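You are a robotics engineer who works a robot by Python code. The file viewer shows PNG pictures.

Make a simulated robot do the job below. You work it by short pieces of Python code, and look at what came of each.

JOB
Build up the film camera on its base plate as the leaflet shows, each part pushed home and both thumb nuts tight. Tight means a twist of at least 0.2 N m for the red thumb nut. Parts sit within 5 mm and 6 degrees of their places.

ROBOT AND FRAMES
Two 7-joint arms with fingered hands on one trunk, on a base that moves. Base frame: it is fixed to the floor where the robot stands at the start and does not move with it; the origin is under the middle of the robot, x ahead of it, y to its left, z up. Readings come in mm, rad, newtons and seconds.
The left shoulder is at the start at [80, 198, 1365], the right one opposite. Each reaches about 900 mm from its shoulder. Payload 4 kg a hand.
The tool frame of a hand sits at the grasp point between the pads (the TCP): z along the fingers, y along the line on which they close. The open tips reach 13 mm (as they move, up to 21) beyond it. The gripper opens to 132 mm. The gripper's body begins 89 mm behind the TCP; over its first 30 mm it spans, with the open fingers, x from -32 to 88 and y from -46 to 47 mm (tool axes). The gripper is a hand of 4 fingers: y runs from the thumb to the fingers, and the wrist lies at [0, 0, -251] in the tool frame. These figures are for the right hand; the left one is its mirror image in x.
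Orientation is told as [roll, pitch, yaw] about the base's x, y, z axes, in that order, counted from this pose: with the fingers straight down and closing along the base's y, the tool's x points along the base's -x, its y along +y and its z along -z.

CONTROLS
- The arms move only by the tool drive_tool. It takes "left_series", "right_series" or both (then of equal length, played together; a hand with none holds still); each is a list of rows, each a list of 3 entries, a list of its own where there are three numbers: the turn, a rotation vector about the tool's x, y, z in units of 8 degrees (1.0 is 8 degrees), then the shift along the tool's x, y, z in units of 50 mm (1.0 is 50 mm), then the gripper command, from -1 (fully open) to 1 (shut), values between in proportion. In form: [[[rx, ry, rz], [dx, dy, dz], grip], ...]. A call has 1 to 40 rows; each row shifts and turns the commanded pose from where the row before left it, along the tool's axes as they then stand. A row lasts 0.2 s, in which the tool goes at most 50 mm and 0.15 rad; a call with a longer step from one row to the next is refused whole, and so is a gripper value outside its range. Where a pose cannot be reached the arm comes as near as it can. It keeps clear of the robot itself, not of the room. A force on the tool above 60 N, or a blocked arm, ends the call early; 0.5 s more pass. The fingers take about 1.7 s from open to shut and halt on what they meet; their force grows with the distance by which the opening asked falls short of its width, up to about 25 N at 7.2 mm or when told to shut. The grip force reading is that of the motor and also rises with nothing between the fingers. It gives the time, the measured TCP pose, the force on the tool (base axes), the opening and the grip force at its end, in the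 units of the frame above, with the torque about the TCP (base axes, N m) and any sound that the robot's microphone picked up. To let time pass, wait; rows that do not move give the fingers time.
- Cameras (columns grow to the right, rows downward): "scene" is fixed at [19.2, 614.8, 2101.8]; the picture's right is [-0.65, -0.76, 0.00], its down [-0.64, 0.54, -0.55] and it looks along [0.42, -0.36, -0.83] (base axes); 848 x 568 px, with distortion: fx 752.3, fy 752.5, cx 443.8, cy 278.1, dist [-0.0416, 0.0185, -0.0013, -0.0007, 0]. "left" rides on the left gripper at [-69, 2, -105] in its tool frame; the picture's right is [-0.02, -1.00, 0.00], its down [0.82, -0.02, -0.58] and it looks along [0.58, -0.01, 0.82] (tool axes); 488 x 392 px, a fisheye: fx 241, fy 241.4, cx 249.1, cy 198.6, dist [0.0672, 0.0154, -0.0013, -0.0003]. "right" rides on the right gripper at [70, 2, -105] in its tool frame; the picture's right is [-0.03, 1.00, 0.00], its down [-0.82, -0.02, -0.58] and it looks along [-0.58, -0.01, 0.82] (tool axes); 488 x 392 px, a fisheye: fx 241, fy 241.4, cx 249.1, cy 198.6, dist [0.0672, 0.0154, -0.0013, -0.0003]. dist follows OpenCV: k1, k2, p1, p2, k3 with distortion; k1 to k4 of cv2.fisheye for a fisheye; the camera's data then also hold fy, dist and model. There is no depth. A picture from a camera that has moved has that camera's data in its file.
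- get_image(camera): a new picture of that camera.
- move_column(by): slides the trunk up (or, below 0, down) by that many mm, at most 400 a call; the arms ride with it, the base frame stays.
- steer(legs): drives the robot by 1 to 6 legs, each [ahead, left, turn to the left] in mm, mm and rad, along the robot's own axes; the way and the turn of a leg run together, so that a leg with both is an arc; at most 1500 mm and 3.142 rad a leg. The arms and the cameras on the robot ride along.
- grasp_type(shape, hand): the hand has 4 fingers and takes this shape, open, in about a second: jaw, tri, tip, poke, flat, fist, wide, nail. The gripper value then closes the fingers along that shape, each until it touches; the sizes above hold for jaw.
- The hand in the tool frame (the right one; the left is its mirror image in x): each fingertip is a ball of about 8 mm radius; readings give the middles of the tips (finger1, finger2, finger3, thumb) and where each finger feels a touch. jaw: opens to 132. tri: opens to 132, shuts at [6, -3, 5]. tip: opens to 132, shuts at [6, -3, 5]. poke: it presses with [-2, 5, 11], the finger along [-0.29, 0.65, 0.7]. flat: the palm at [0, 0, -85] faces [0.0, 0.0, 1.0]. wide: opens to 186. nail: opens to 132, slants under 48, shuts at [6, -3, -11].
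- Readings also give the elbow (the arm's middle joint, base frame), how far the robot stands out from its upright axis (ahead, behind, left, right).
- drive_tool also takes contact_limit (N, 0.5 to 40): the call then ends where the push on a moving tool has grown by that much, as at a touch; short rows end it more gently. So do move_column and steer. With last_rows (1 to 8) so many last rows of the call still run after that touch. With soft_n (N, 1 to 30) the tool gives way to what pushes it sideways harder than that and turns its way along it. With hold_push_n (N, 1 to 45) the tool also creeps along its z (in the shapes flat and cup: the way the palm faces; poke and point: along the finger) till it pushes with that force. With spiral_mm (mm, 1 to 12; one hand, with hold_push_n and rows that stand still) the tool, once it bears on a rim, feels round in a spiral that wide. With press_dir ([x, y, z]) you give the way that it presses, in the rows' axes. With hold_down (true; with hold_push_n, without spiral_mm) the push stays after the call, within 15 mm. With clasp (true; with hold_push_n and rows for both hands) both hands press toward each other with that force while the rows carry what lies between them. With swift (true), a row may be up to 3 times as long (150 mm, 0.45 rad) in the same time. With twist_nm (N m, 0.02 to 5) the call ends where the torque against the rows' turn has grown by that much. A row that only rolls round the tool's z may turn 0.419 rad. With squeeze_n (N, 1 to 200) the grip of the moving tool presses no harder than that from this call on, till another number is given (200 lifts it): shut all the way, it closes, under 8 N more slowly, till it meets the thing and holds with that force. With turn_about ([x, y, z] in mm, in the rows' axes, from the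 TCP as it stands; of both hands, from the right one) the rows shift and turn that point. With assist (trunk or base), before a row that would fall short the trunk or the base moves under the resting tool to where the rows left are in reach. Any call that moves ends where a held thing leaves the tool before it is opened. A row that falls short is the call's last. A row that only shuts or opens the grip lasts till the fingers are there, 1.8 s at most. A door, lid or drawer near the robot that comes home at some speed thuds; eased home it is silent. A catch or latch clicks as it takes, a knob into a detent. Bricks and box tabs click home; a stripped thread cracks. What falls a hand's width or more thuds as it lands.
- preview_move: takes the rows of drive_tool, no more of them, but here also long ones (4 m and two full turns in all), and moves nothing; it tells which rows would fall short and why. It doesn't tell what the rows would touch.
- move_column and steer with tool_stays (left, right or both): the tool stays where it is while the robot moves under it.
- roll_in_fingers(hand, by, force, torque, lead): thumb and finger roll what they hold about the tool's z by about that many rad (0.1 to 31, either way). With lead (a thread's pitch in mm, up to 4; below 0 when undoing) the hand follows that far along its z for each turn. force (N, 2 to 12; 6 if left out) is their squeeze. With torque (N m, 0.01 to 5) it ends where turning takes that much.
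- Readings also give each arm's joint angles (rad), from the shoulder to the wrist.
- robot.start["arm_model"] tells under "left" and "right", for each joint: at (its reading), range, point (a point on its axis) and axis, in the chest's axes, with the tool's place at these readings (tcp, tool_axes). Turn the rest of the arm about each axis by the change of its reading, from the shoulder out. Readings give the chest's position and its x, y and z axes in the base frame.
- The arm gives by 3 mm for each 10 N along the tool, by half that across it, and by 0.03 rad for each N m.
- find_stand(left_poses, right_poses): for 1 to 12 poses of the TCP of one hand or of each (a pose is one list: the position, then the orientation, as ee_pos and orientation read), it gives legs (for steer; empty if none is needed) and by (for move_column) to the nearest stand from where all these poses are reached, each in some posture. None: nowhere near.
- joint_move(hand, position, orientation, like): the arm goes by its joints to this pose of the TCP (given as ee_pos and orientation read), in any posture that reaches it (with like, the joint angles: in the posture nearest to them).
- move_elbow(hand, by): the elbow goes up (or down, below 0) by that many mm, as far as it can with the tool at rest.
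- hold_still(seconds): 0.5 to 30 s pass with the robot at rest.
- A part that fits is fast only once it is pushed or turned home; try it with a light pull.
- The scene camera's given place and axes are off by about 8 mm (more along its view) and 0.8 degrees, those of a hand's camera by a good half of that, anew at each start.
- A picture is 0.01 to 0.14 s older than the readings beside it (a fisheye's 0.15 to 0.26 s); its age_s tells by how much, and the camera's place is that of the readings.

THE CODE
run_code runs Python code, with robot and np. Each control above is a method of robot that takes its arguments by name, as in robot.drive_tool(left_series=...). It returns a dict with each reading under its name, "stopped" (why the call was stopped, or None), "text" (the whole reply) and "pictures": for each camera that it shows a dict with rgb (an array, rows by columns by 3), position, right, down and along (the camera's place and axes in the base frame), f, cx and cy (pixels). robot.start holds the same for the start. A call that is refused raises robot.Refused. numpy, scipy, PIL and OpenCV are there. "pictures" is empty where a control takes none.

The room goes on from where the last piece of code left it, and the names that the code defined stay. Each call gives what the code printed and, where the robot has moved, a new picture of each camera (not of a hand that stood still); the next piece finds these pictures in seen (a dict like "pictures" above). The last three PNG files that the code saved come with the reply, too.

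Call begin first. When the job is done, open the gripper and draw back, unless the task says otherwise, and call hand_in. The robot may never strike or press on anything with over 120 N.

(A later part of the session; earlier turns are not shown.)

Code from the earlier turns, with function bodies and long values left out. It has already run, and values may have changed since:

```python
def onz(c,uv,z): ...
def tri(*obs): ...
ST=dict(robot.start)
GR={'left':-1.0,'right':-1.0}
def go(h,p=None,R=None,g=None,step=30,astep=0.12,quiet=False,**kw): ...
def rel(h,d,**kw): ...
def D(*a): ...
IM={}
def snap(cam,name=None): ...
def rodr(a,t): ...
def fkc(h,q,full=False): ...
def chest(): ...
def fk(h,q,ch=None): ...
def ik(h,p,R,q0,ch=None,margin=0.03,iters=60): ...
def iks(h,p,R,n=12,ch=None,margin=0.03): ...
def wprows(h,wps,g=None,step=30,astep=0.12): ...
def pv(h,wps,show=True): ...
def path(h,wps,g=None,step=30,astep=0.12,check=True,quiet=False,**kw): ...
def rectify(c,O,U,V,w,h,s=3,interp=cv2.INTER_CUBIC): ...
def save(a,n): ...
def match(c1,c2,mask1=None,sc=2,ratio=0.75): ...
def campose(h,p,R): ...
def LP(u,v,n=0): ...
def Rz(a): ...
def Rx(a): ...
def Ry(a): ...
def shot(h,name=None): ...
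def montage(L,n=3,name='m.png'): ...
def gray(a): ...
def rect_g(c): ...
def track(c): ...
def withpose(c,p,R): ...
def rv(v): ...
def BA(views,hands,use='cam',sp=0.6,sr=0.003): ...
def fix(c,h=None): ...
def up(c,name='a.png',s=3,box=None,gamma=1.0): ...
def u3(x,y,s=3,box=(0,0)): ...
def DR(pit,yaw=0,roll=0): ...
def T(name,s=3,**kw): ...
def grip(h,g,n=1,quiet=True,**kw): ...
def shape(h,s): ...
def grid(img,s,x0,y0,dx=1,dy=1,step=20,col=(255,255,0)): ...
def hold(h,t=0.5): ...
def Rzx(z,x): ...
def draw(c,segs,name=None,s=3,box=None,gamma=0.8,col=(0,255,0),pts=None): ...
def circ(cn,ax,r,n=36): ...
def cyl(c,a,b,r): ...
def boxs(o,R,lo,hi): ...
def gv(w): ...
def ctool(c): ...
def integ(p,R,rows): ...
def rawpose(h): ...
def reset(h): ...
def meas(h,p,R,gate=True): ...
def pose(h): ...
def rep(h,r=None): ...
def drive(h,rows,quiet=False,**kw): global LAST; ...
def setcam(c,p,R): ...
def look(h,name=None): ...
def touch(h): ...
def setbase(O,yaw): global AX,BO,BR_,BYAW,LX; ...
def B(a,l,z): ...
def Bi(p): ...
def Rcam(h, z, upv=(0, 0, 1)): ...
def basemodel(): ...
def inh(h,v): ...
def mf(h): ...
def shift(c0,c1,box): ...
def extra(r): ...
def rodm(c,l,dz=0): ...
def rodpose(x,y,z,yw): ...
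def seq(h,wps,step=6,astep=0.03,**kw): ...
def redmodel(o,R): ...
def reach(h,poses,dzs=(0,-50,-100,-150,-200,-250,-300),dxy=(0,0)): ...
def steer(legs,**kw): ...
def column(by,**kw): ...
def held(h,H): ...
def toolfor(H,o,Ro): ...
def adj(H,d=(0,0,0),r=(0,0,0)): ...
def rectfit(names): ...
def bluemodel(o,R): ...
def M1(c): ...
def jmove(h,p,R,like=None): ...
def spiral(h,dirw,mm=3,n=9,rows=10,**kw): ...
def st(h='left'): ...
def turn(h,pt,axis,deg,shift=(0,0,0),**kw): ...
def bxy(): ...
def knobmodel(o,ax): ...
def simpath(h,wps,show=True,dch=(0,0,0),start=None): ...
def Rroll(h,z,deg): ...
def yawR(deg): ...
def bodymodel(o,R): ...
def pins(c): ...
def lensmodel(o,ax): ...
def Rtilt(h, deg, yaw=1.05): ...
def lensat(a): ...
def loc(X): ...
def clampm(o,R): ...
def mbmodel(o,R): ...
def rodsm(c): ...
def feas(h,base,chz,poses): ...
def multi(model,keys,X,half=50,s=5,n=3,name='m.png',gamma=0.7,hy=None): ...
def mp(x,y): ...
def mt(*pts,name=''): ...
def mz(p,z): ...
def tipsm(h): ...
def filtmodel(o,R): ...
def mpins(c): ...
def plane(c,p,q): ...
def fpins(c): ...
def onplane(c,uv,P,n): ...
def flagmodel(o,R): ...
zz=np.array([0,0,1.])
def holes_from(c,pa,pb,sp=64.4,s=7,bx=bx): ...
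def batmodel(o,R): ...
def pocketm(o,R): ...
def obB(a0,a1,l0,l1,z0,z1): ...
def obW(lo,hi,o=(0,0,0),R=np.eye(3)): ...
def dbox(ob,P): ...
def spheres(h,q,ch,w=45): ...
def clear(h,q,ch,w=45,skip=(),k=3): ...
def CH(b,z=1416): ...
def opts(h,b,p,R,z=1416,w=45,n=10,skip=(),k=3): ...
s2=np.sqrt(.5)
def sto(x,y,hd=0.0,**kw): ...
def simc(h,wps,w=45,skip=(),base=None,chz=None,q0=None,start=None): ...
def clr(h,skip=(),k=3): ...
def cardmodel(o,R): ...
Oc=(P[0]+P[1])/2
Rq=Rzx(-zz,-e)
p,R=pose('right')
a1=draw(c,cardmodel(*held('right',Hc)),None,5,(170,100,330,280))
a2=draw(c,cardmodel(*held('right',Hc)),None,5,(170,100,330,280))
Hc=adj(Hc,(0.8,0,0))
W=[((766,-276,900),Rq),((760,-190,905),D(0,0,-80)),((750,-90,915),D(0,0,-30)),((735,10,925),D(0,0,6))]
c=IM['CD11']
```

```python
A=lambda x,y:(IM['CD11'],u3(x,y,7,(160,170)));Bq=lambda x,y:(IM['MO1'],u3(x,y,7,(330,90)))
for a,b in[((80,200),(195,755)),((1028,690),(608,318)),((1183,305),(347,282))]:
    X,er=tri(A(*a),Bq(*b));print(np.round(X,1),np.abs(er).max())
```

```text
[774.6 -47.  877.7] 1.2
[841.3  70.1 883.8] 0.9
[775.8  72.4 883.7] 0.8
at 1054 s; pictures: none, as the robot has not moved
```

```python
Rs=D(0,0,9);ps=np.array([771.6,11.5,881.3])
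path('right',[(ps+[0,0,25],Rs),(ps+[0,0,7],Rs)],step=12);go('right',ps+[0,0,7],Rs,quiet=True)
c=look('right','CD12');n_=Rz(9)[:,0];t_=Rz(9)[:,1];E0=np.array([762.5,10,884.])
draw(c,cardmodel(*held('right',Hc))+[[E0-55*t_,E0+85*t_]],'a.png',4,(100,90,400,300),0.6)
go('right',ps+[0,0,-4],Rs,step=2,contact_limit=1.5);mf('right');print(touch('right'))
```

```text
right t 1056.1 p [772.2  11.8 888.2] z [0.001, -0.0, -1.0] x [-0.988, -0.157, -0.001] F [-0.3 -0.6 -0.1] T [ 0.    0.01 -0.02] open 36.7 gf 4.9 stop None
right t 1058.5 p [772.5  12.7 885.6] z [0.003, 0.0, -1.0] x [-0.988, -0.156, -0.003] F [0.5 0.3 1.1] T [0.03 0.   0.  ] open 36.8 gf 4.5 stop stopped in row 4 (right hand): the force on the tool changed by as much as was asked; the commanded pose now lies on the row's line, as far along as the tool got
meanF [0.27 0.01 0.2 ] T [0.   0.   0.01] B [-194.3  200.8  885.6]
{'right_touch': [[17.6, 19.0, -10.2], [-18.3, 19.9, -11.1], [-18.4, -20.1, -11.9], [18.5, -19.9, -10.3]]}
at 1059 s; pictures: scene, right, a.png
```

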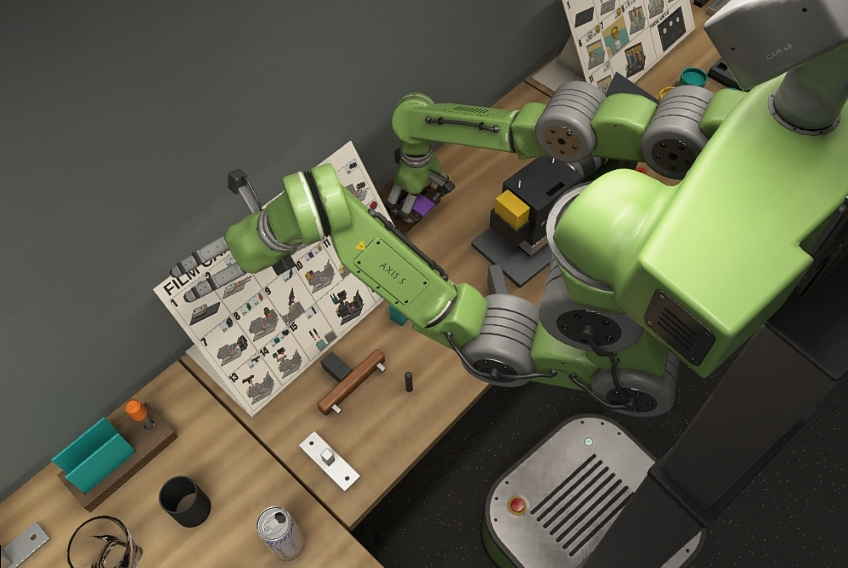

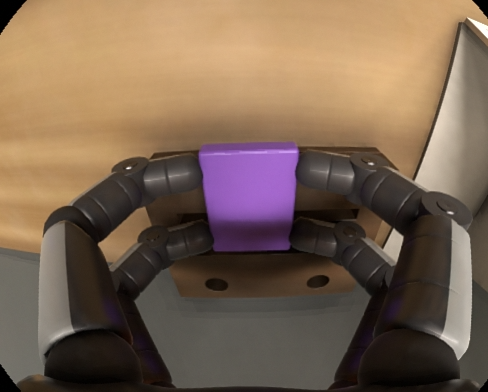

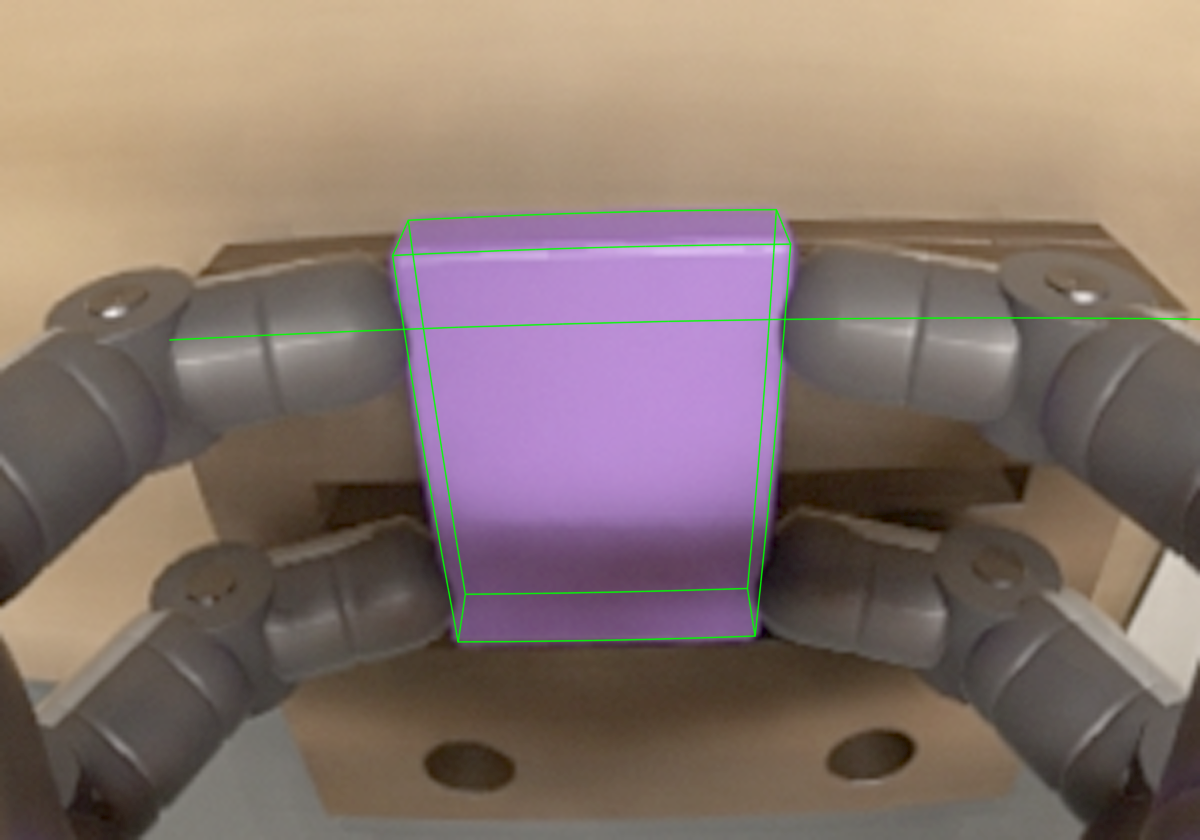

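```python
look('right','CD13')
go('right',ps+[0,0,-4],Rs,step=1.5,contact_limit=2.2);mf('right');print(touch('right'))
c=look('right','CD14')
for nm,a,b in[('hole',(1028,690),(871,755)),('hole',(490,725),(470,766)),('slot',(1183,305),(1030,465))]:
    X,er=tri(A(*a),(IM['CD12'],u3(*b,4,(100,90))));print(nm,np.round(X,1),np.abs(er).max())
draw(c,cardmodel(*held('right',Hc)),'a.png',4,(100,90,400,300),0.6)
```

```text
right t 1060.5 p [773.   13.  885.2] z [0.004, 0.001, -1.0] x [-0.988, -0.156, -0.004] F [0.  0.6 1.1] T [0.03 0.   0.  ] open 36.7 gf 5.0 stop stopped in row 2 (right hand): the force on the tool changed by as much as was asked; the commanded pose now lies on the row's line, as far along as the tool got
meanF [0.94 0.08 1.27] T [ 0.05 -0.02  0.  ] B [-194.6  201.3  885.2]
{'right_touch': [[17.4, 20.0, -11.2], [-17.7, 19.5, -10.8], [-18.0, -20.5, -12.5], [18.0, -20.1, -11.0]]}
hole [838.3  68.2 887.6] 0.4
hole [844.1  -0.9 891.5] 0.4
slot [773.8  70.7 887.5] 0.2
at 1062 s; pictures: scene, a.png
```

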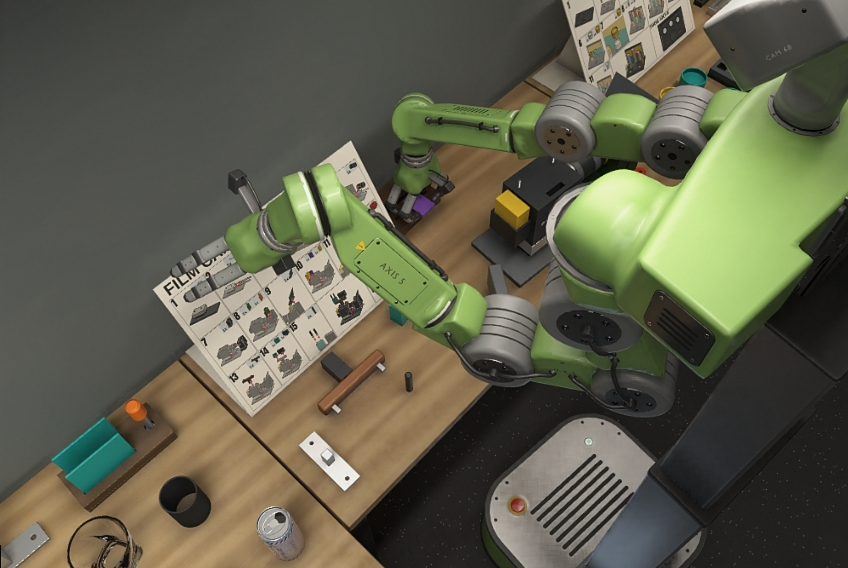

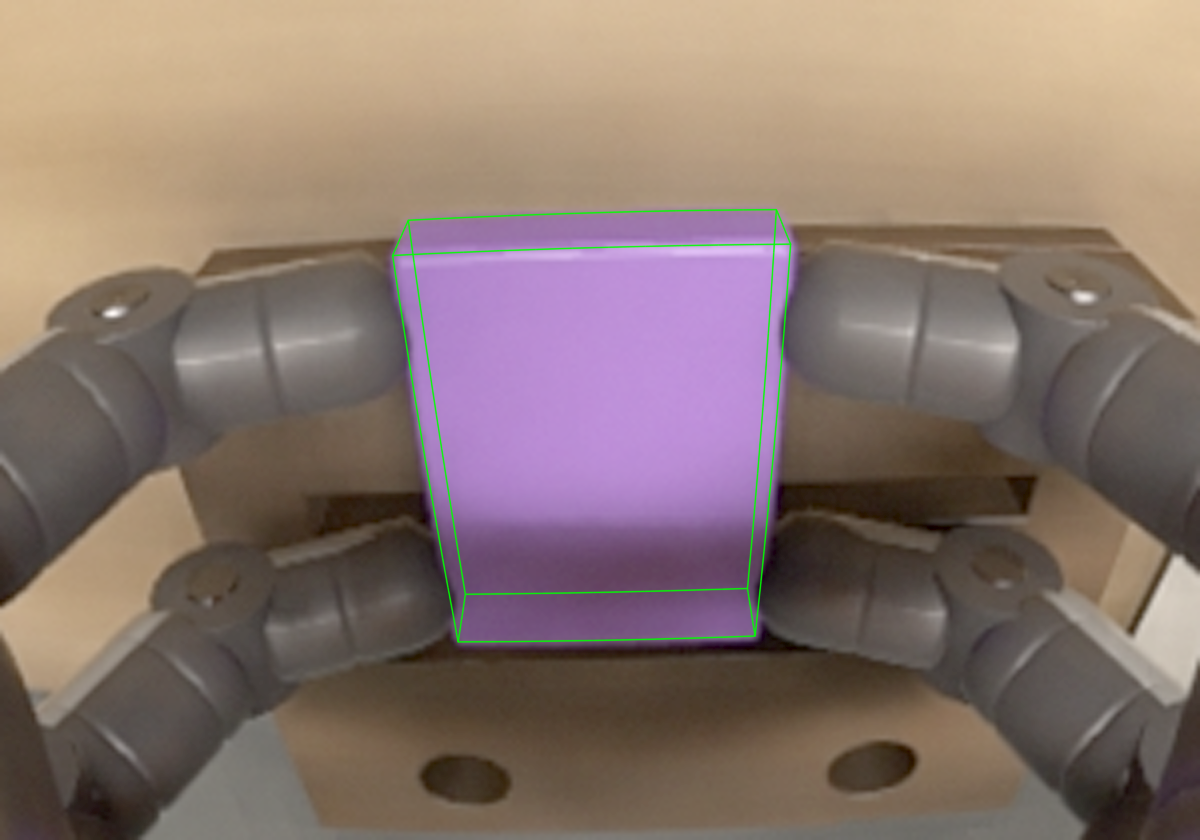

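```python
Pe=[onz(*A(*a),888) for a in[(80,200),(290,183),(965,135)]];print(np.array(Pe));E0=np.mean(Pe,0);E0=E0+t_*((ps-E0)@t_);print(E0)
o,Ro=held('right',Hc);print('overhang',27.8-(o-E0)@n_)
dd=(18.5-(27.8-(o-E0)@n_));p,R=pose('right');pt=p-n_*dd
go('right',p+[0,0,3],Rs,quiet=True);go('right',pt+[0,0,3],Rs,quiet=True);go('right',pt+[0,0,-3],Rs,step=1.5,contact_limit=2);mf('right')
o,Ro=held('right',Hc);print('overhang',27.8-(o-E0)@n_,o)
grip('right',gv(47),2);rel('right',[0,0,35],step=8);c=look('right','CD15')
Oc,Rc=o,Rz(9);Oc[2]=897
draw(c,cardmodel(Oc,Rc)+[[E0-55*t_,E0+85*t_]],'a.png',4,(100,60,400,300),0.6)
```

```text
[[768.21 -43.83 888.  ]
 [764.55 -22.02 888.  ]
 [754.1   42.92 888.  ]]
[759.56   9.59 888.  ]
overhang 13.595116829230872
right t 1065.0 p [767.6  12.4 885.1] z [-0.004, -0.002, -1.0] x [-0.987, -0.158, 0.004] F [ 0.  -0.8  0. ] T [0.03 0.   0.  ] open 36.8 gf 4.5 stop stopped in row 4 (right hand): the force on the tool changed by as much as was asked; the commanded pose now lies on the row's line, as far along as the tool got
meanF [-0.2   0.08  0.13] T [ 0.02 -0.02  0.  ] B [-194.1  195.9  885.1]
overhang 18.57009486578047 [768.44  12.54 896.73]
right t 1068.9 p [767.6  12.1 920.4] z [-0.004, -0.003, -1.0] x [-0.987, -0.158, 0.004] F [-0.1  0.6  0.1] T [-0.02  0.02  0.  ] open 48.1 gf 0.1 stop None
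at 1069 s; pictures: scene, right, a.png
```

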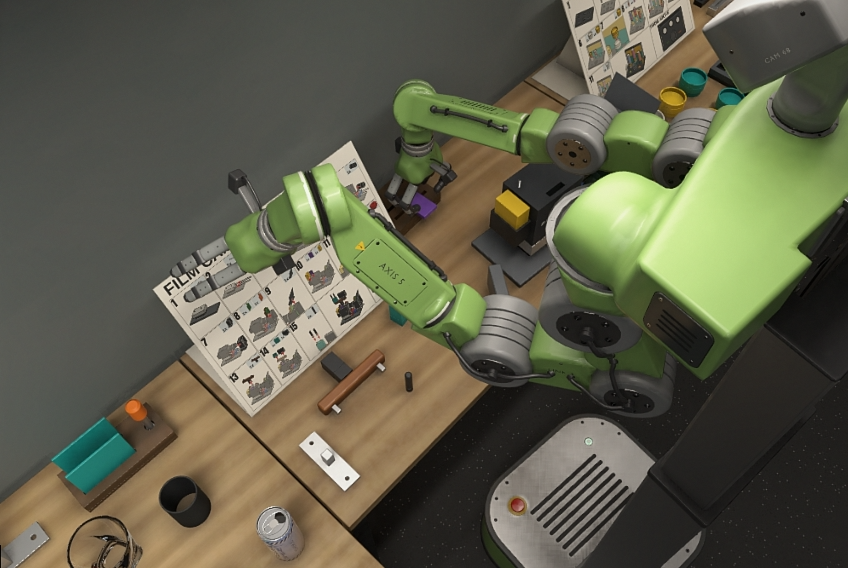

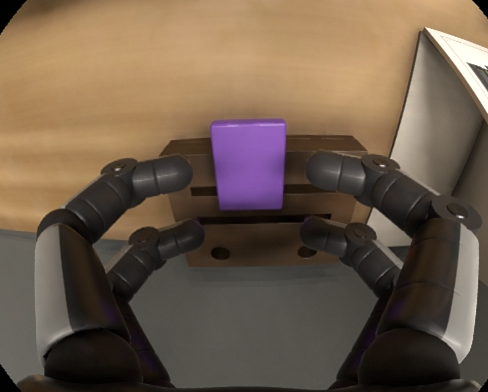

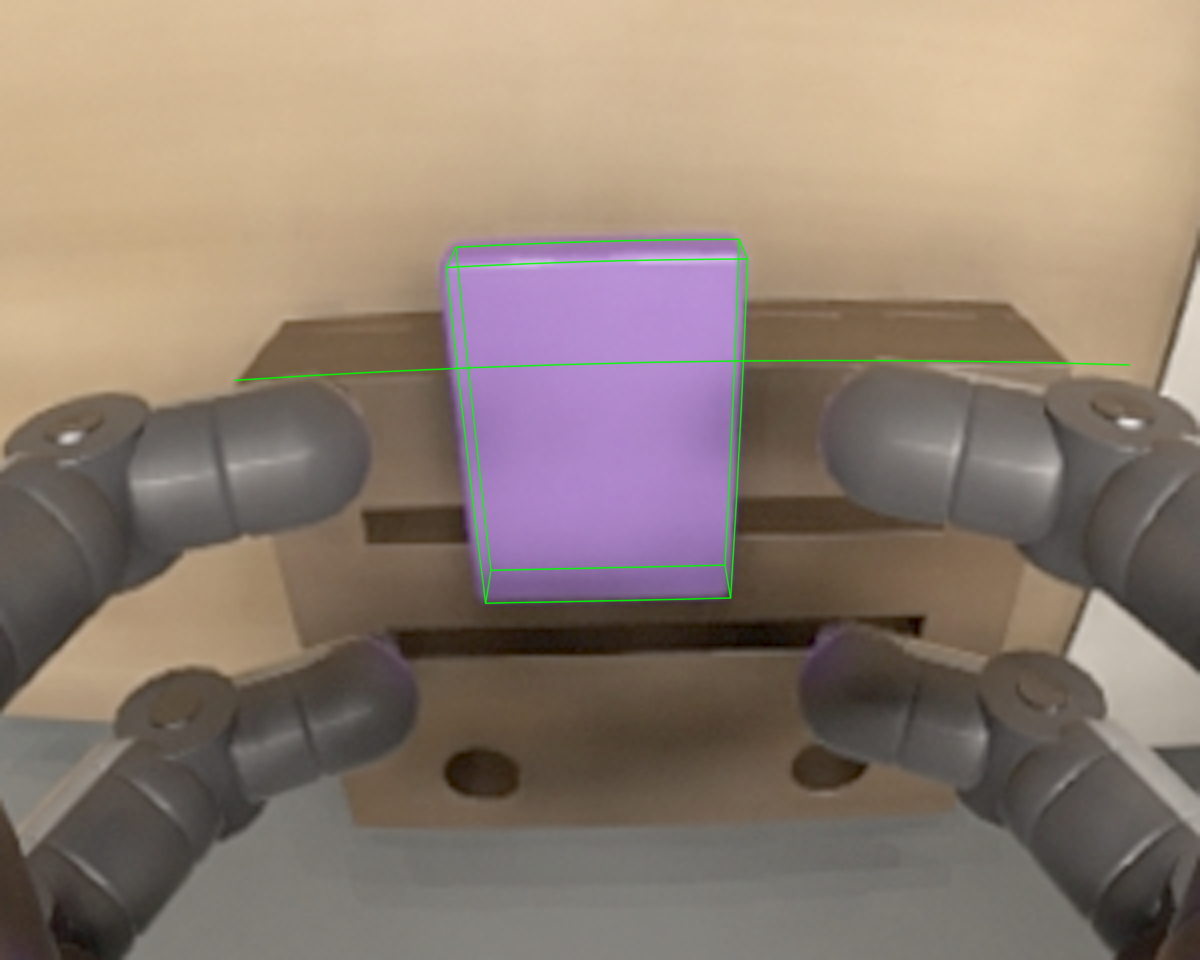

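```python
Oc=Oc-t_*0.4;Pin=Oc-n_*18.7;Pin[2]=892.6;pp=Pin+Rs@[18,0,-5];print(pp)
go('right',pp+[0,-8,35],Rs);shape('right','jaw');clr('right');grip('right',gv(50),2,squeeze_n=200)
go('right',pp+[0,0,20],Rs,quiet=True);go('right',pp+[0,0,20],Rs,quiet=True)
go('right',pp,Rs,step=4,contact_limit=2.5);go('right',pp,Rs);mf('right')
c=look('right','CD16');draw(c,cardmodel(Oc,Rc),'a.png',5,(150,110,350,290),0.6)
```

```text
[732.25   6.41 897.6 ]
right t 1070.4 p [732.3  -1.8 932.5] z [0.001, -0.0, -1.0] x [-0.988, -0.157, -0.001] F [-0.2 -0.2 -0.3] T [ 0.   -0.02 -0.01] open 48.1 gf 0.0 stop None
right [-0.39  0.42  0.68  0.48  0.62 -1.92 -0.73] [(28, 'bat', 'cam'), (35, 'leaf', 'f-18'), (35, 'leaf', 'f-18tip')]
right t 1076.5 p [732.2   6.5 897.6] z [0.001, -0.0, -1.0] x [-0.988, -0.157, -0.001] F [0.6 0.4 1.3] T [0.   0.01 0.  ] open 48.8 gf 0.1 stop None
right t 1076.8 p [732.1   6.5 897.6] z [0.001, -0.0, -1.0] x [-0.988, -0.157, -0.001] F [ 0.1  0.8 -0.6] T [0.02 0.   0.03] open 48.8 gf 0.1 stop None
meanF [-0.16 -0.49  0.05] T [-0.02  0.01  0.  ] B [-188.9  160.3  897.6]
at 1078 s; pictures: scene, right, a.png
```

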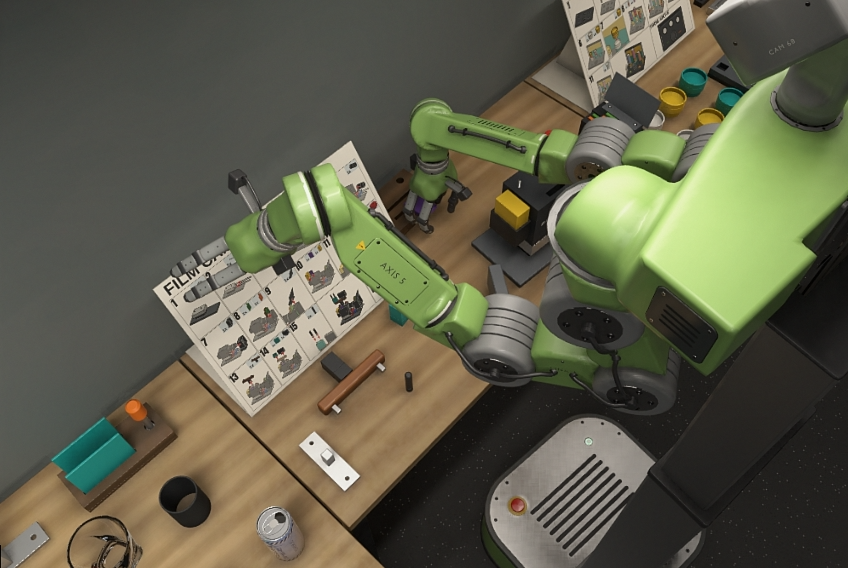

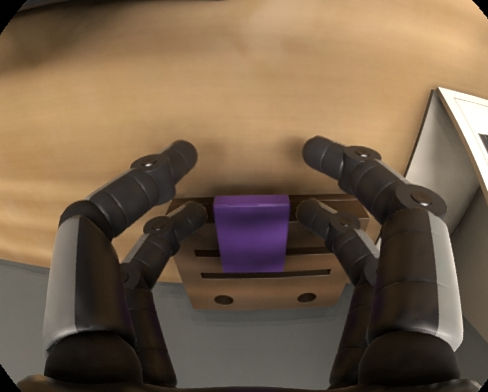

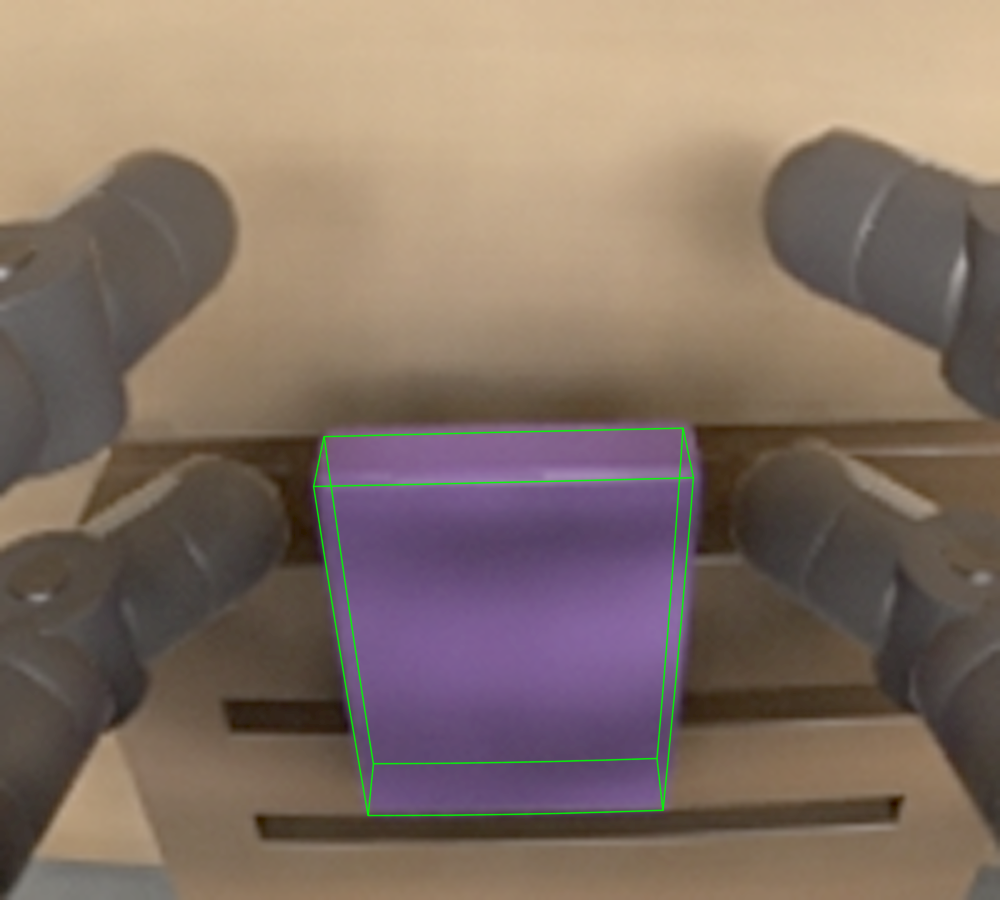

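```python
grip('right',gv(31.5),3,squeeze_n=7);rep('right');print(touch('right'))
grip('right',gv(26.5),3);rep('right');print(touch('right'));print(np.array(ST['right_fingertips']))
c=look('right','CD17');p,R=pose('right');Hc=(R.T@(Oc-p),R.T@Rc);Hc=(Hc[0]*[1,0,1]+[0.6,0,0],np.diag([-1.,1,-1]));print(Hc)
a1=draw(c,cardmodel(*held('right',Hc)),None,5,(170,120,330,280),0.6)
rel('right',[0,0,10],step=4);hold('right',1.5);c=look('right','CD18');print(touch('right'))
a2=draw(c,cardmodel(*held('right',Hc)),None,5,(170,120,330,280),0.6);montage([a1,a2],2)
```

```text
right t 1079.8 p [732.2   6.3 897.7] z [0.001, -0.0, -1.0] x [-0.988, -0.157, -0.001] F [-0.2 -0.8 -0.4] T [-0.01 -0.01 -0.01] open 32.8 gf 0.0 stop None
{'right_touch': [None, [-18.1, 19.9, 6.2], [-18.9, -19.5, 5.6], None]}
right t 1081.2 p [732.2   6.3 897.9] z [-0.0, -0.0, -1.0] x [-0.988, -0.157, 0.0] F [-0.8  0.1  0.6] T [0.01 0.   0.  ] open 26.9 gf 0.0 stop None
{'right_touch': [None, [-17.8, 20.1, 6.4], [-18.2, -20.1, 6.2], None]}
[[ 18.1  21.1   5.3]
 [-18.8  26.    6.2]
 [-18.4 -26.4   5.4]
 [ 18.3 -20.7   4.3]]
(array([-36.24,   0.  ,   0.81]), array([[-1.,  0.,  0.],
       [ 0.,  1.,  0.],
       [ 0.,  0., -1.]]))
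right t 1083.0 p [732.1   6.3 907.7] z [-0.001, -0.0, -1.0] x [-0.987, -0.158, 0.001] F [-0.1  0.9 -0.2] T [0.01 0.04 0.01] open 26.9 gf 0.0 stop None
{'right_touch': [None, [-18.0, 19.4, 5.8], [-18.1, -20.6, 6.4], None]}
at 1085 s; pictures: scene, right, m.png
```

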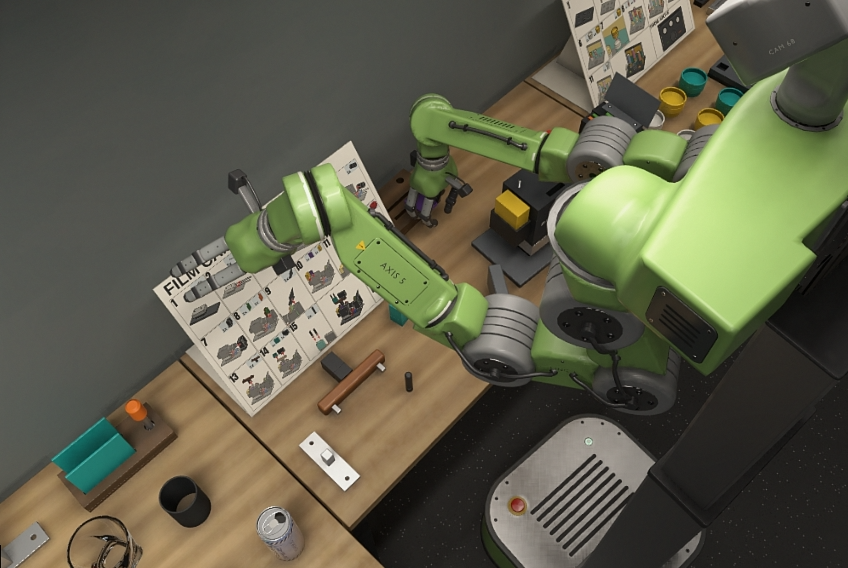

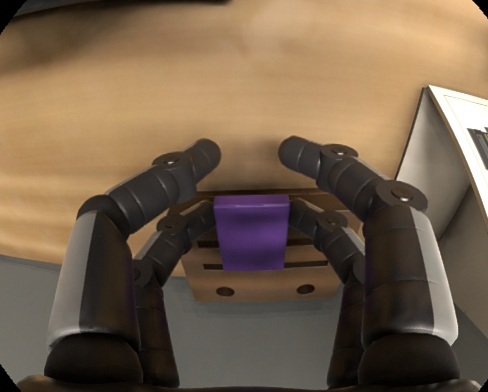

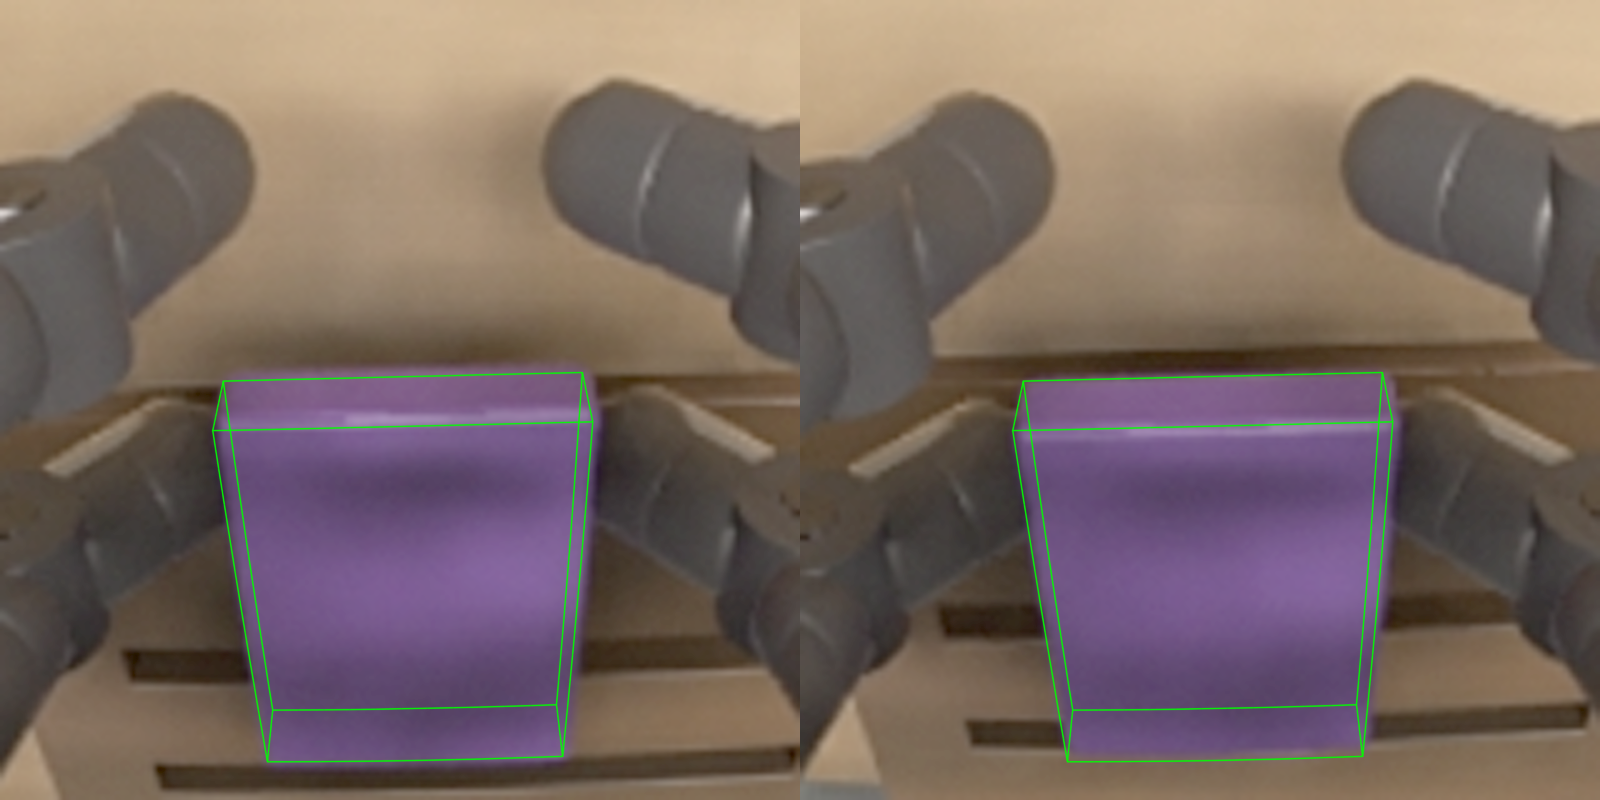

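```python
Rf=Rzx(LX,zz);pf=B(-60,-31.5,1057)+Rf@[18,0,-5.5];print(pf)
R180=Rzx(-zz,LX);R45=Rzx((LX-zz)*s2,(LX+zz)*s2)
for b,cz in[((-50,60),1416),((-50,60),1300),((-100,60),1300),((-100,60),1250),((-100,0),1250),((-100,120),1300)]:
    print(b,cz)
    Q=[q for q in iks('right',(520,-20,1080),D(0,0,-60),8,CH(b,cz),0.06) if q[5]<0]
    if not Q: print(' none');continue
    simc('right',[((520,-40,1080),D(0,0,-130)),((500,-60,1090),Rzx((LX*.5-zz*.866),(LX*.866+zz*.5))),((490,-100,1110),Rf),(pf+[0,0,45],Rf),(pf,Rf)],30,(),b,cz,Q[0],(np.array([520,-20,1080.]),D(0,0,-60)))
```

```text
[ 537.21 -125.99 1075.  ]
(-50, 60) 1416
[-0.2   0.19  1.5   0.07  0.78 -2.2   1.67] err 0.0 m6 2.20 [(27, 'body', 'f-18tip'), (28, 'bat', 'f+18tip'), (28, 'bat', 'f-18tip')]
[-0.22 -0.64  1.62  1.    0.45 -1.77  2.3 ] err 0.0 m6 1.77 [(28, 'body', 'f-18tip'), (31, 'bat', 'f+18tip'), (32, 'bat', 'f-18tip')]
[-0.16 -0.69  0.54  1.81 -0.89 -0.2   2.55] err 0.0 m6 0.20 [(47, 'body', 'f-18tip'), (53, 'bat', 'f-18tip'), (53, 'body', 'f+18tip')]
[-0.03 -0.85  1.1   1.33 -0.58 -0.02  2.17] err 0.0 m6 0.02 [(50, 'body', 'f-18tip'), (52, 'body', 'f-18'), (56, 'stud1', 'f-18tip')]
[-0.03 -0.56  0.59  1.55 -0.62 -0.02  2.2 ] err 0.0 m6 0.02 [(8, 'body', 'f-18'), (9, 'body', 'f-18tip'), (24, 'bat', 'f-18')]
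(-50, 60) 1300
[-0.2   0.39  1.54  0.06  1.11 -2.66  2.01] err 0.0 m6 2.65 [(27, 'body', 'f-18tip'), (28, 'bat', 'f+18tip'), (28, 'bat', 'f-18tip')]
[-0.22 -0.37  1.6   1.1   0.74 -2.3   2.56] err 0.0 m6 2.30 [(28, 'body', 'f-18tip'), (31, 'bat', 'f+18tip'), (32, 'bat', 'f-18tip')]
[-0.16 -0.71  0.7   2.05 -0.16 -0.56  1.98] err 0.0 m6 0.56 [(47, 'body', 'f-18tip'), (53, 'bat', 'f-18tip'), (53, 'body', 'f+18tip')]
[-0.03 -0.59  0.77  1.89  0.13 -0.59  1.74] err 0.0 m6 0.57 [(50, 'body', 'f-18tip'), (52, 'body', 'f-18'), (56, 'stud1', 'f-18tip')]
[-0.03 -0.58  0.68  1.84  0.08 -0.43  1.71] err 0.0 m6 0.43 [(8, 'body', 'f-18'), (9, 'body', 'f-18tip'), (24, 'bat', 'f-18')]
(-100, 60) 1300
[-0.18  0.67  1.21  0.06  1.01 -2.53  1.89] err 0.0 m6 2.52 [(27, 'body', 'f-18tip'), (28, 'bat', 'f+18tip'), (28, 'bat', 'f-18tip')]
[-0.19 -0.19  1.63  0.79  0.64 -2.12  2.44] err 0.0 m6 2.12 [(28, 'body', 'f-18tip'), (31, 'bat', 'f+18tip'), (32, 'bat', 'f-18tip')]
[-0.13 -0.71  0.97  1.72 -0.14 -0.49  1.94] err 0.0 m6 0.49 [(47, 'body', 'f-18tip'), (53, 'bat', 'f-18tip'), (53, 'body', 'f+18tip')]
[-0.02 -0.57  1.03  1.55  0.12 -0.5   1.71] err 0.0 m6 0.50 [(50, 'body', 'f-18tip'), (52, 'body', 'f-18'), (56, 'stud1', 'f-18tip')]
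[-0.02 -0.56  0.94  1.51  0.07 -0.36  1.68] err 0.0 m6 0.36 [(8, 'body', 'f-18'), (9, 'body', 'f-18tip'), (24, 'bat', 'f-18')]
(-100, 60) 1250
[-0.18  0.79  1.18  0.06  1.19 -2.74  2.06] err 0.0 m6 2.73 [(27, 'body', 'f-18tip'), (28, 'bat', 'f+18tip'), (28, 'bat', 'f-18tip')]
[-0.19 -0.05  1.63  0.76  0.76 -2.31  2.54] err 0.0 m6 2.31 [(28, 'body', 'f-18tip'), (31, 'bat', 'f+18tip'), (32, 'bat', 'f-18tip')]
[-0.13 -0.62  0.94  1.85 -0.   -0.71  1.91] err 0.0 m6 0.71 [(47, 'body', 'f-18tip'), (53, 'bat', 'f-18tip'), (53, 'body', 'f+18tip')]
[-0.02 -0.46  0.97  1.68  0.18 -0.73  1.77] err 0.0 m6 0.72 [(50, 'body', 'f-18tip'), (52, 'body', 'f-18'), (56, 'stud1', 'f-18tip')]
[-0.02 -0.48  0.88  1.66  0.14 -0.58  1.73] err 0.0 m6 0.58 [(8, 'body', 'f-18'), (9, 'body', 'f-18tip'), (24, 'bat', 'f-18')]
(-100, 0) 1250
[-0.28  0.87  1.07  0.06  1.13 -2.68  2.11] err 0.0 m6 2.65 [(27, 'body', 'f-18tip'), (28, 'bat', 'f+18tip'), (28, 'bat', 'f-18tip')]
[-0.33  0.01  1.63  0.66  0.66 -2.26  2.62] err 0.0 m6 2.26 [(28, 'body', 'f-18tip'), (31, 'bat', 'f+18tip'), (32, 'bat', 'f-18tip')]
[-0.34 -0.63  1.03  1.74 -0.36 -0.76  2.23] err 0.0 m6 0.76 [(47, 'body', 'f-18tip'), (53, 'bat', 'f-18tip'), (53, 'body', 'f+18tip')]
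[-0.22 -0.51  1.08  1.58 -0.17 -0.71  2.04] err 0.0 m6 0.71 [(50, 'body', 'f-18tip'), (52, 'body', 'f-18'), (56, 'stud1', 'f-18tip')]
[-0.22 -0.52  0.99  1.56 -0.27 -0.58  2.09] err 0.0 m6 0.58 [(8, 'body', 'f-18'), (9, 'body', 'f-18tip'), (24, 'bat', 'f-18')]
(-100, 120) 1300
[-0.07  0.62  1.27  0.06  1.03 -2.55  1.79] err 0.0 m6 2.55 [(27, 'body', 'f-18tip'), (28, 'bat', 'f+18tip'), (28, 'bat', 'f-18tip')]
[-0.04 -0.22  1.63  0.83  0.73 -2.14  2.32] err 0.0 m6 2.14 [(28, 'body', 'f-18tip'), (31, 'bat', 'f+18tip'), (32, 'bat', 'f-18tip')]
[ 0.1  -0.69  0.93  1.75  0.42 -0.51  1.44] err 0.0 m6 0.51 [(47, 'body', 'f-18tip'), (53, 'bat', 'f-18tip'), (53, 'body', 'f+18tip')]
[ 0.17 -0.5   0.93  1.6   0.55 -0.58  1.36] err 0.0 m6 0.55 [(50, 'body', 'f-18tip'), (52, 'body', 'f-18'), (56, 'stud1', 'f-18tip')]
[ 0.17 -0.48  0.82  1.58  0.63 -0.46  1.21] err 0.0 m6 0.46 [(8, 'body', 'f-18'), (9, 'body', 'f-18tip'), (24, 'bat', 'f-18')]
at 1085 s; pictures: none, as the robot has not moved
```

```python
W=[((725,0,960),Rs),((725,-10,1090),D(0,0,-20))];simc('right',W,30);path('right',W,step=22)
c=look('right','CD19');a1=draw(c,cardmodel(*held('right',Hc)),None,5,(170,120,330,280),0.6);print(touch('right'))
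sto(-80,60);clr('left');clr('right')
c=look('right','CD20');a2=draw(c,cardmodel(*held('right',Hc)),None,5,(170,120,330,280),0.6);print(touch('right'));montage([a1,a2],2)
```

```text
[-0.39  0.37  0.79  0.48  0.67 -2.02 -0.67] err 0.0 m6 1.92 [(28, 'bat', 'cam'), (37, 'stand', 'f-18tip'), (47, 'body', 'cam')]
[-0.38  0.37  1.18  0.3   0.87 -2.35  0.02] err 0.0 m6 2.11 [(56, 'bat', 'cam'), (71, 'body', 'cam'), (71, 'leaf', 'f-18')]
right t 1087.4 p [ 725.   -10.1 1089.9] z [-0.0, 0.001, -1.0] x [-0.94, 0.342, 0.001] F [-0.3 -0.2  0.4] T [-0.02 -0.01  0.04] open 27.2 gf 0.0 stop None
{'right_touch': [None, [-17.4, 19.8, 5.7], [-18.1, -19.3, 5.6], None]}
base [-77.6, 59.3, -0.001] chest [-76.8, 62.7, 1414.3] stop None
left t 1090.2 p [ 414.8  514.2 1246.2] z [0.561, 0.31, -0.768] x [-0.822, 0.096, -0.561] F [-1.1  0.3  1. ] T [-0.02 -0.02 -0.02] open 130.6 gf 0.0 stop None
right t 1090.2 p [ 495.7   58.7 1091.9] z [0.001, 0.004, -1.0] x [-0.941, 0.337, 0.0] F [-0.6  0.1 -1.1] T [ 0.01 -0.03 -0.02] open 27.2 gf 0.1 stop None
left [ 0.58 -0.47  1.66  1.23  0.78 -2.13  1.76] [(233, 'can', 'f+18tip'), (245, 'can', 'f+18'), (260, 'can', 'f-18tip')]
right [-0.38  0.36  1.22  0.26  0.87 -2.33  0.01] [(73, 'bat', 'f-18tip'), (79, 'bat', 'f-18'), (98, 'bat', 'f+18tip')]
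{'right_touch': [None, [-17.4, 19.8, 5.7], [-18.1, -19.3, 5.6], None]}
at 1091 s; pictures: scene, right, left, m.png
```

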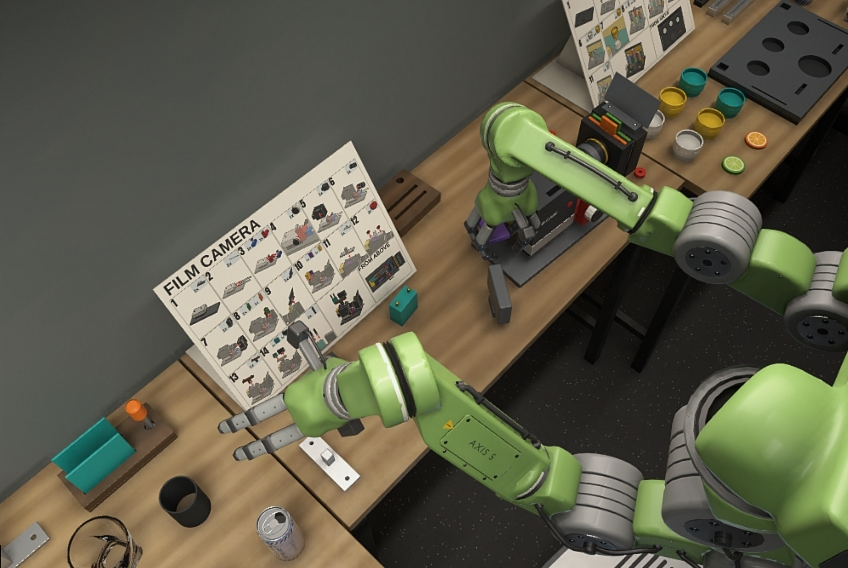

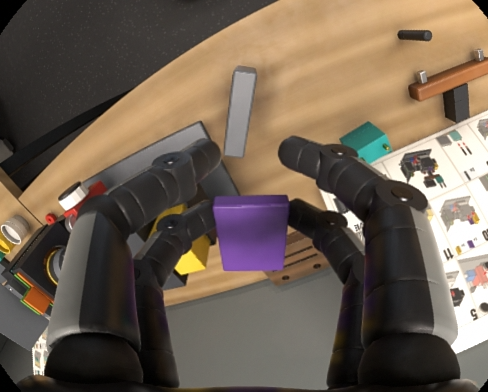

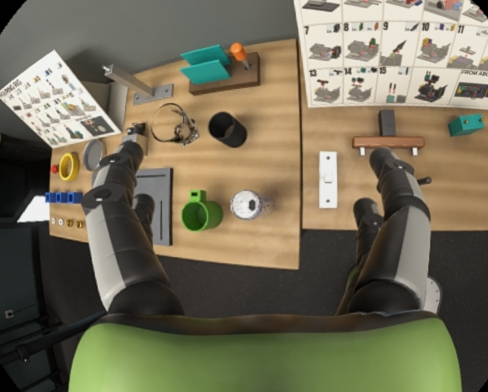

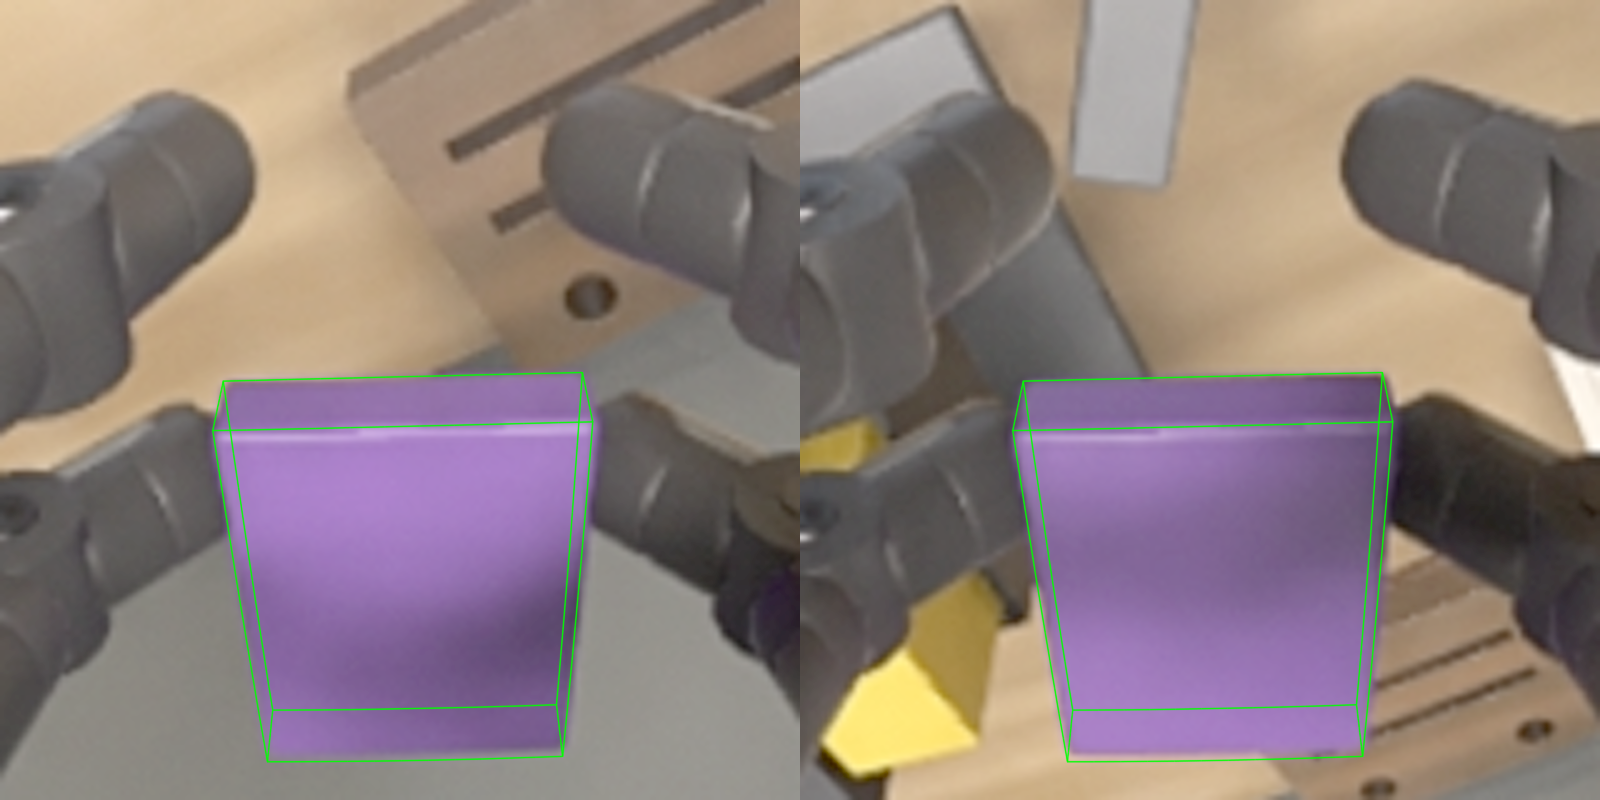

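```python
R30=Rzx((LX*.5-zz*.866),(LX*.866+zz*.5));R60=Rzx((LX*.866-zz*.5),(LX*.5+zz*.866))
W=[((510,30,1100),D(0,0,-70)),((520,10,1100),D(0,0,-130)),((525,-20,1115),R30),((525,-60,1130),R60)]
simc('right',W,30);path('right',W,step=22);print(touch('right'))
column(-135,tool_stays='right');rep('right');clr('right');clr('left')
W=[(pf+[0,0,60],Rf)];simc('right',W+[(pf,Rf)],30)
```

```text
[-0.32  0.41  1.3   0.08  0.8  -2.24  0.77] err 0.0 m6 2.24 [(65, 'bat', 'f-18tip'), (77, 'bat', 'f-18'), (89, 'body', 'f-18tip')]
[-0.28  0.44  1.28  0.06  0.8  -2.23  1.77] err 0.0 m6 2.23 [(49, 'bat', 'f-18tip'), (58, 'bat', 'f+18tip'), (65, 'bat', 'f-18')]
[-0.28 -0.32  1.63  0.67  0.42 -1.77  2.36] err 0.0 m6 1.77 [(50, 'bat', 'f-18tip'), (58, 'bat', 'f+18tip'), (60, 'body', 'f-18tip')]
[-0.23 -0.79  1.47  1.24  0.04 -1.04  2.11] err 0.0 m6 1.04 [(59, 'body', 'f-18tip'), (60, 'bat', 'f-18tip'), (73, 'body', 'f-18')]
right t 1097.7 p [ 526.6  -60.4 1128.9] z [0.866, 0.019, -0.5] x [0.5, 0.009, 0.866] F [1.2 0.  0. ] T [-0.02 -0.02  0.02] open 27.2 gf 0.1 stop None
{'right_touch': [None, [-18.4, 20.9, 5.9], [-17.6, -19.3, 6.0], None]}
   >> right hand out of reach, approached as far as the arm can: row 1
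chest [-75.4, 61.6, 1300.6] stop None
left t 1102.3 p [ 417.5  513.5 1125.9] z [0.559, 0.31, -0.769] x [-0.823, 0.096, -0.56] F [-0.2  0.7 -0.6] T [-0.01 -0.01 -0.04] open 130.6 gf 0.1 stop None
right t 1102.3 p [ 526.6  -59.9 1130.8] z [0.866, 0.018, -0.5] x [0.5, 0.009, 0.866] F [-0.1  0.4 -0.6] T [-0.01 -0.05 -0.02] open 27.2 gf 0.1 stop None
right t 1102.3 p [ 526.6  -59.9 1130.8] z [0.866, 0.018, -0.5] x [0.5, 0.009, 0.866] F [-0.1  0.4 -0.6] T [-0.01 -0.05 -0.02] open 27.2 gf 0.1 stop None
right [-0.23 -0.63  1.53  1.36  0.23 -1.45  2.16] [(64, 'body', 'f-18tip'), (66, 'bat', 'f-18tip'), (74, 'body', 'f-18')]
left [ 0.58 -0.44  1.58  1.28  0.79 -2.15  1.76] [(129, 'can', 'f+18tip'), (138, 'can', 'f+18'), (157, 'can', 'f-18tip')]
[-0.02 -0.7   1.12  1.61  0.13 -0.53  1.71] err 0.0 m6 0.53 [(65, 'body', 'f-18tip'), (66, 'stud1', 'f-18tip'), (66, 'stud2', 'f-18tip')]
[-0.02 -0.68  1.    1.55  0.08 -0.34  1.66] err 0.0 m6 0.34 [(8, 'body', 'f-18'), (9, 'body', 'f-18tip'), (24, 'bat', 'f-18')]
at 1102 s; pictures: scene, right, left
```

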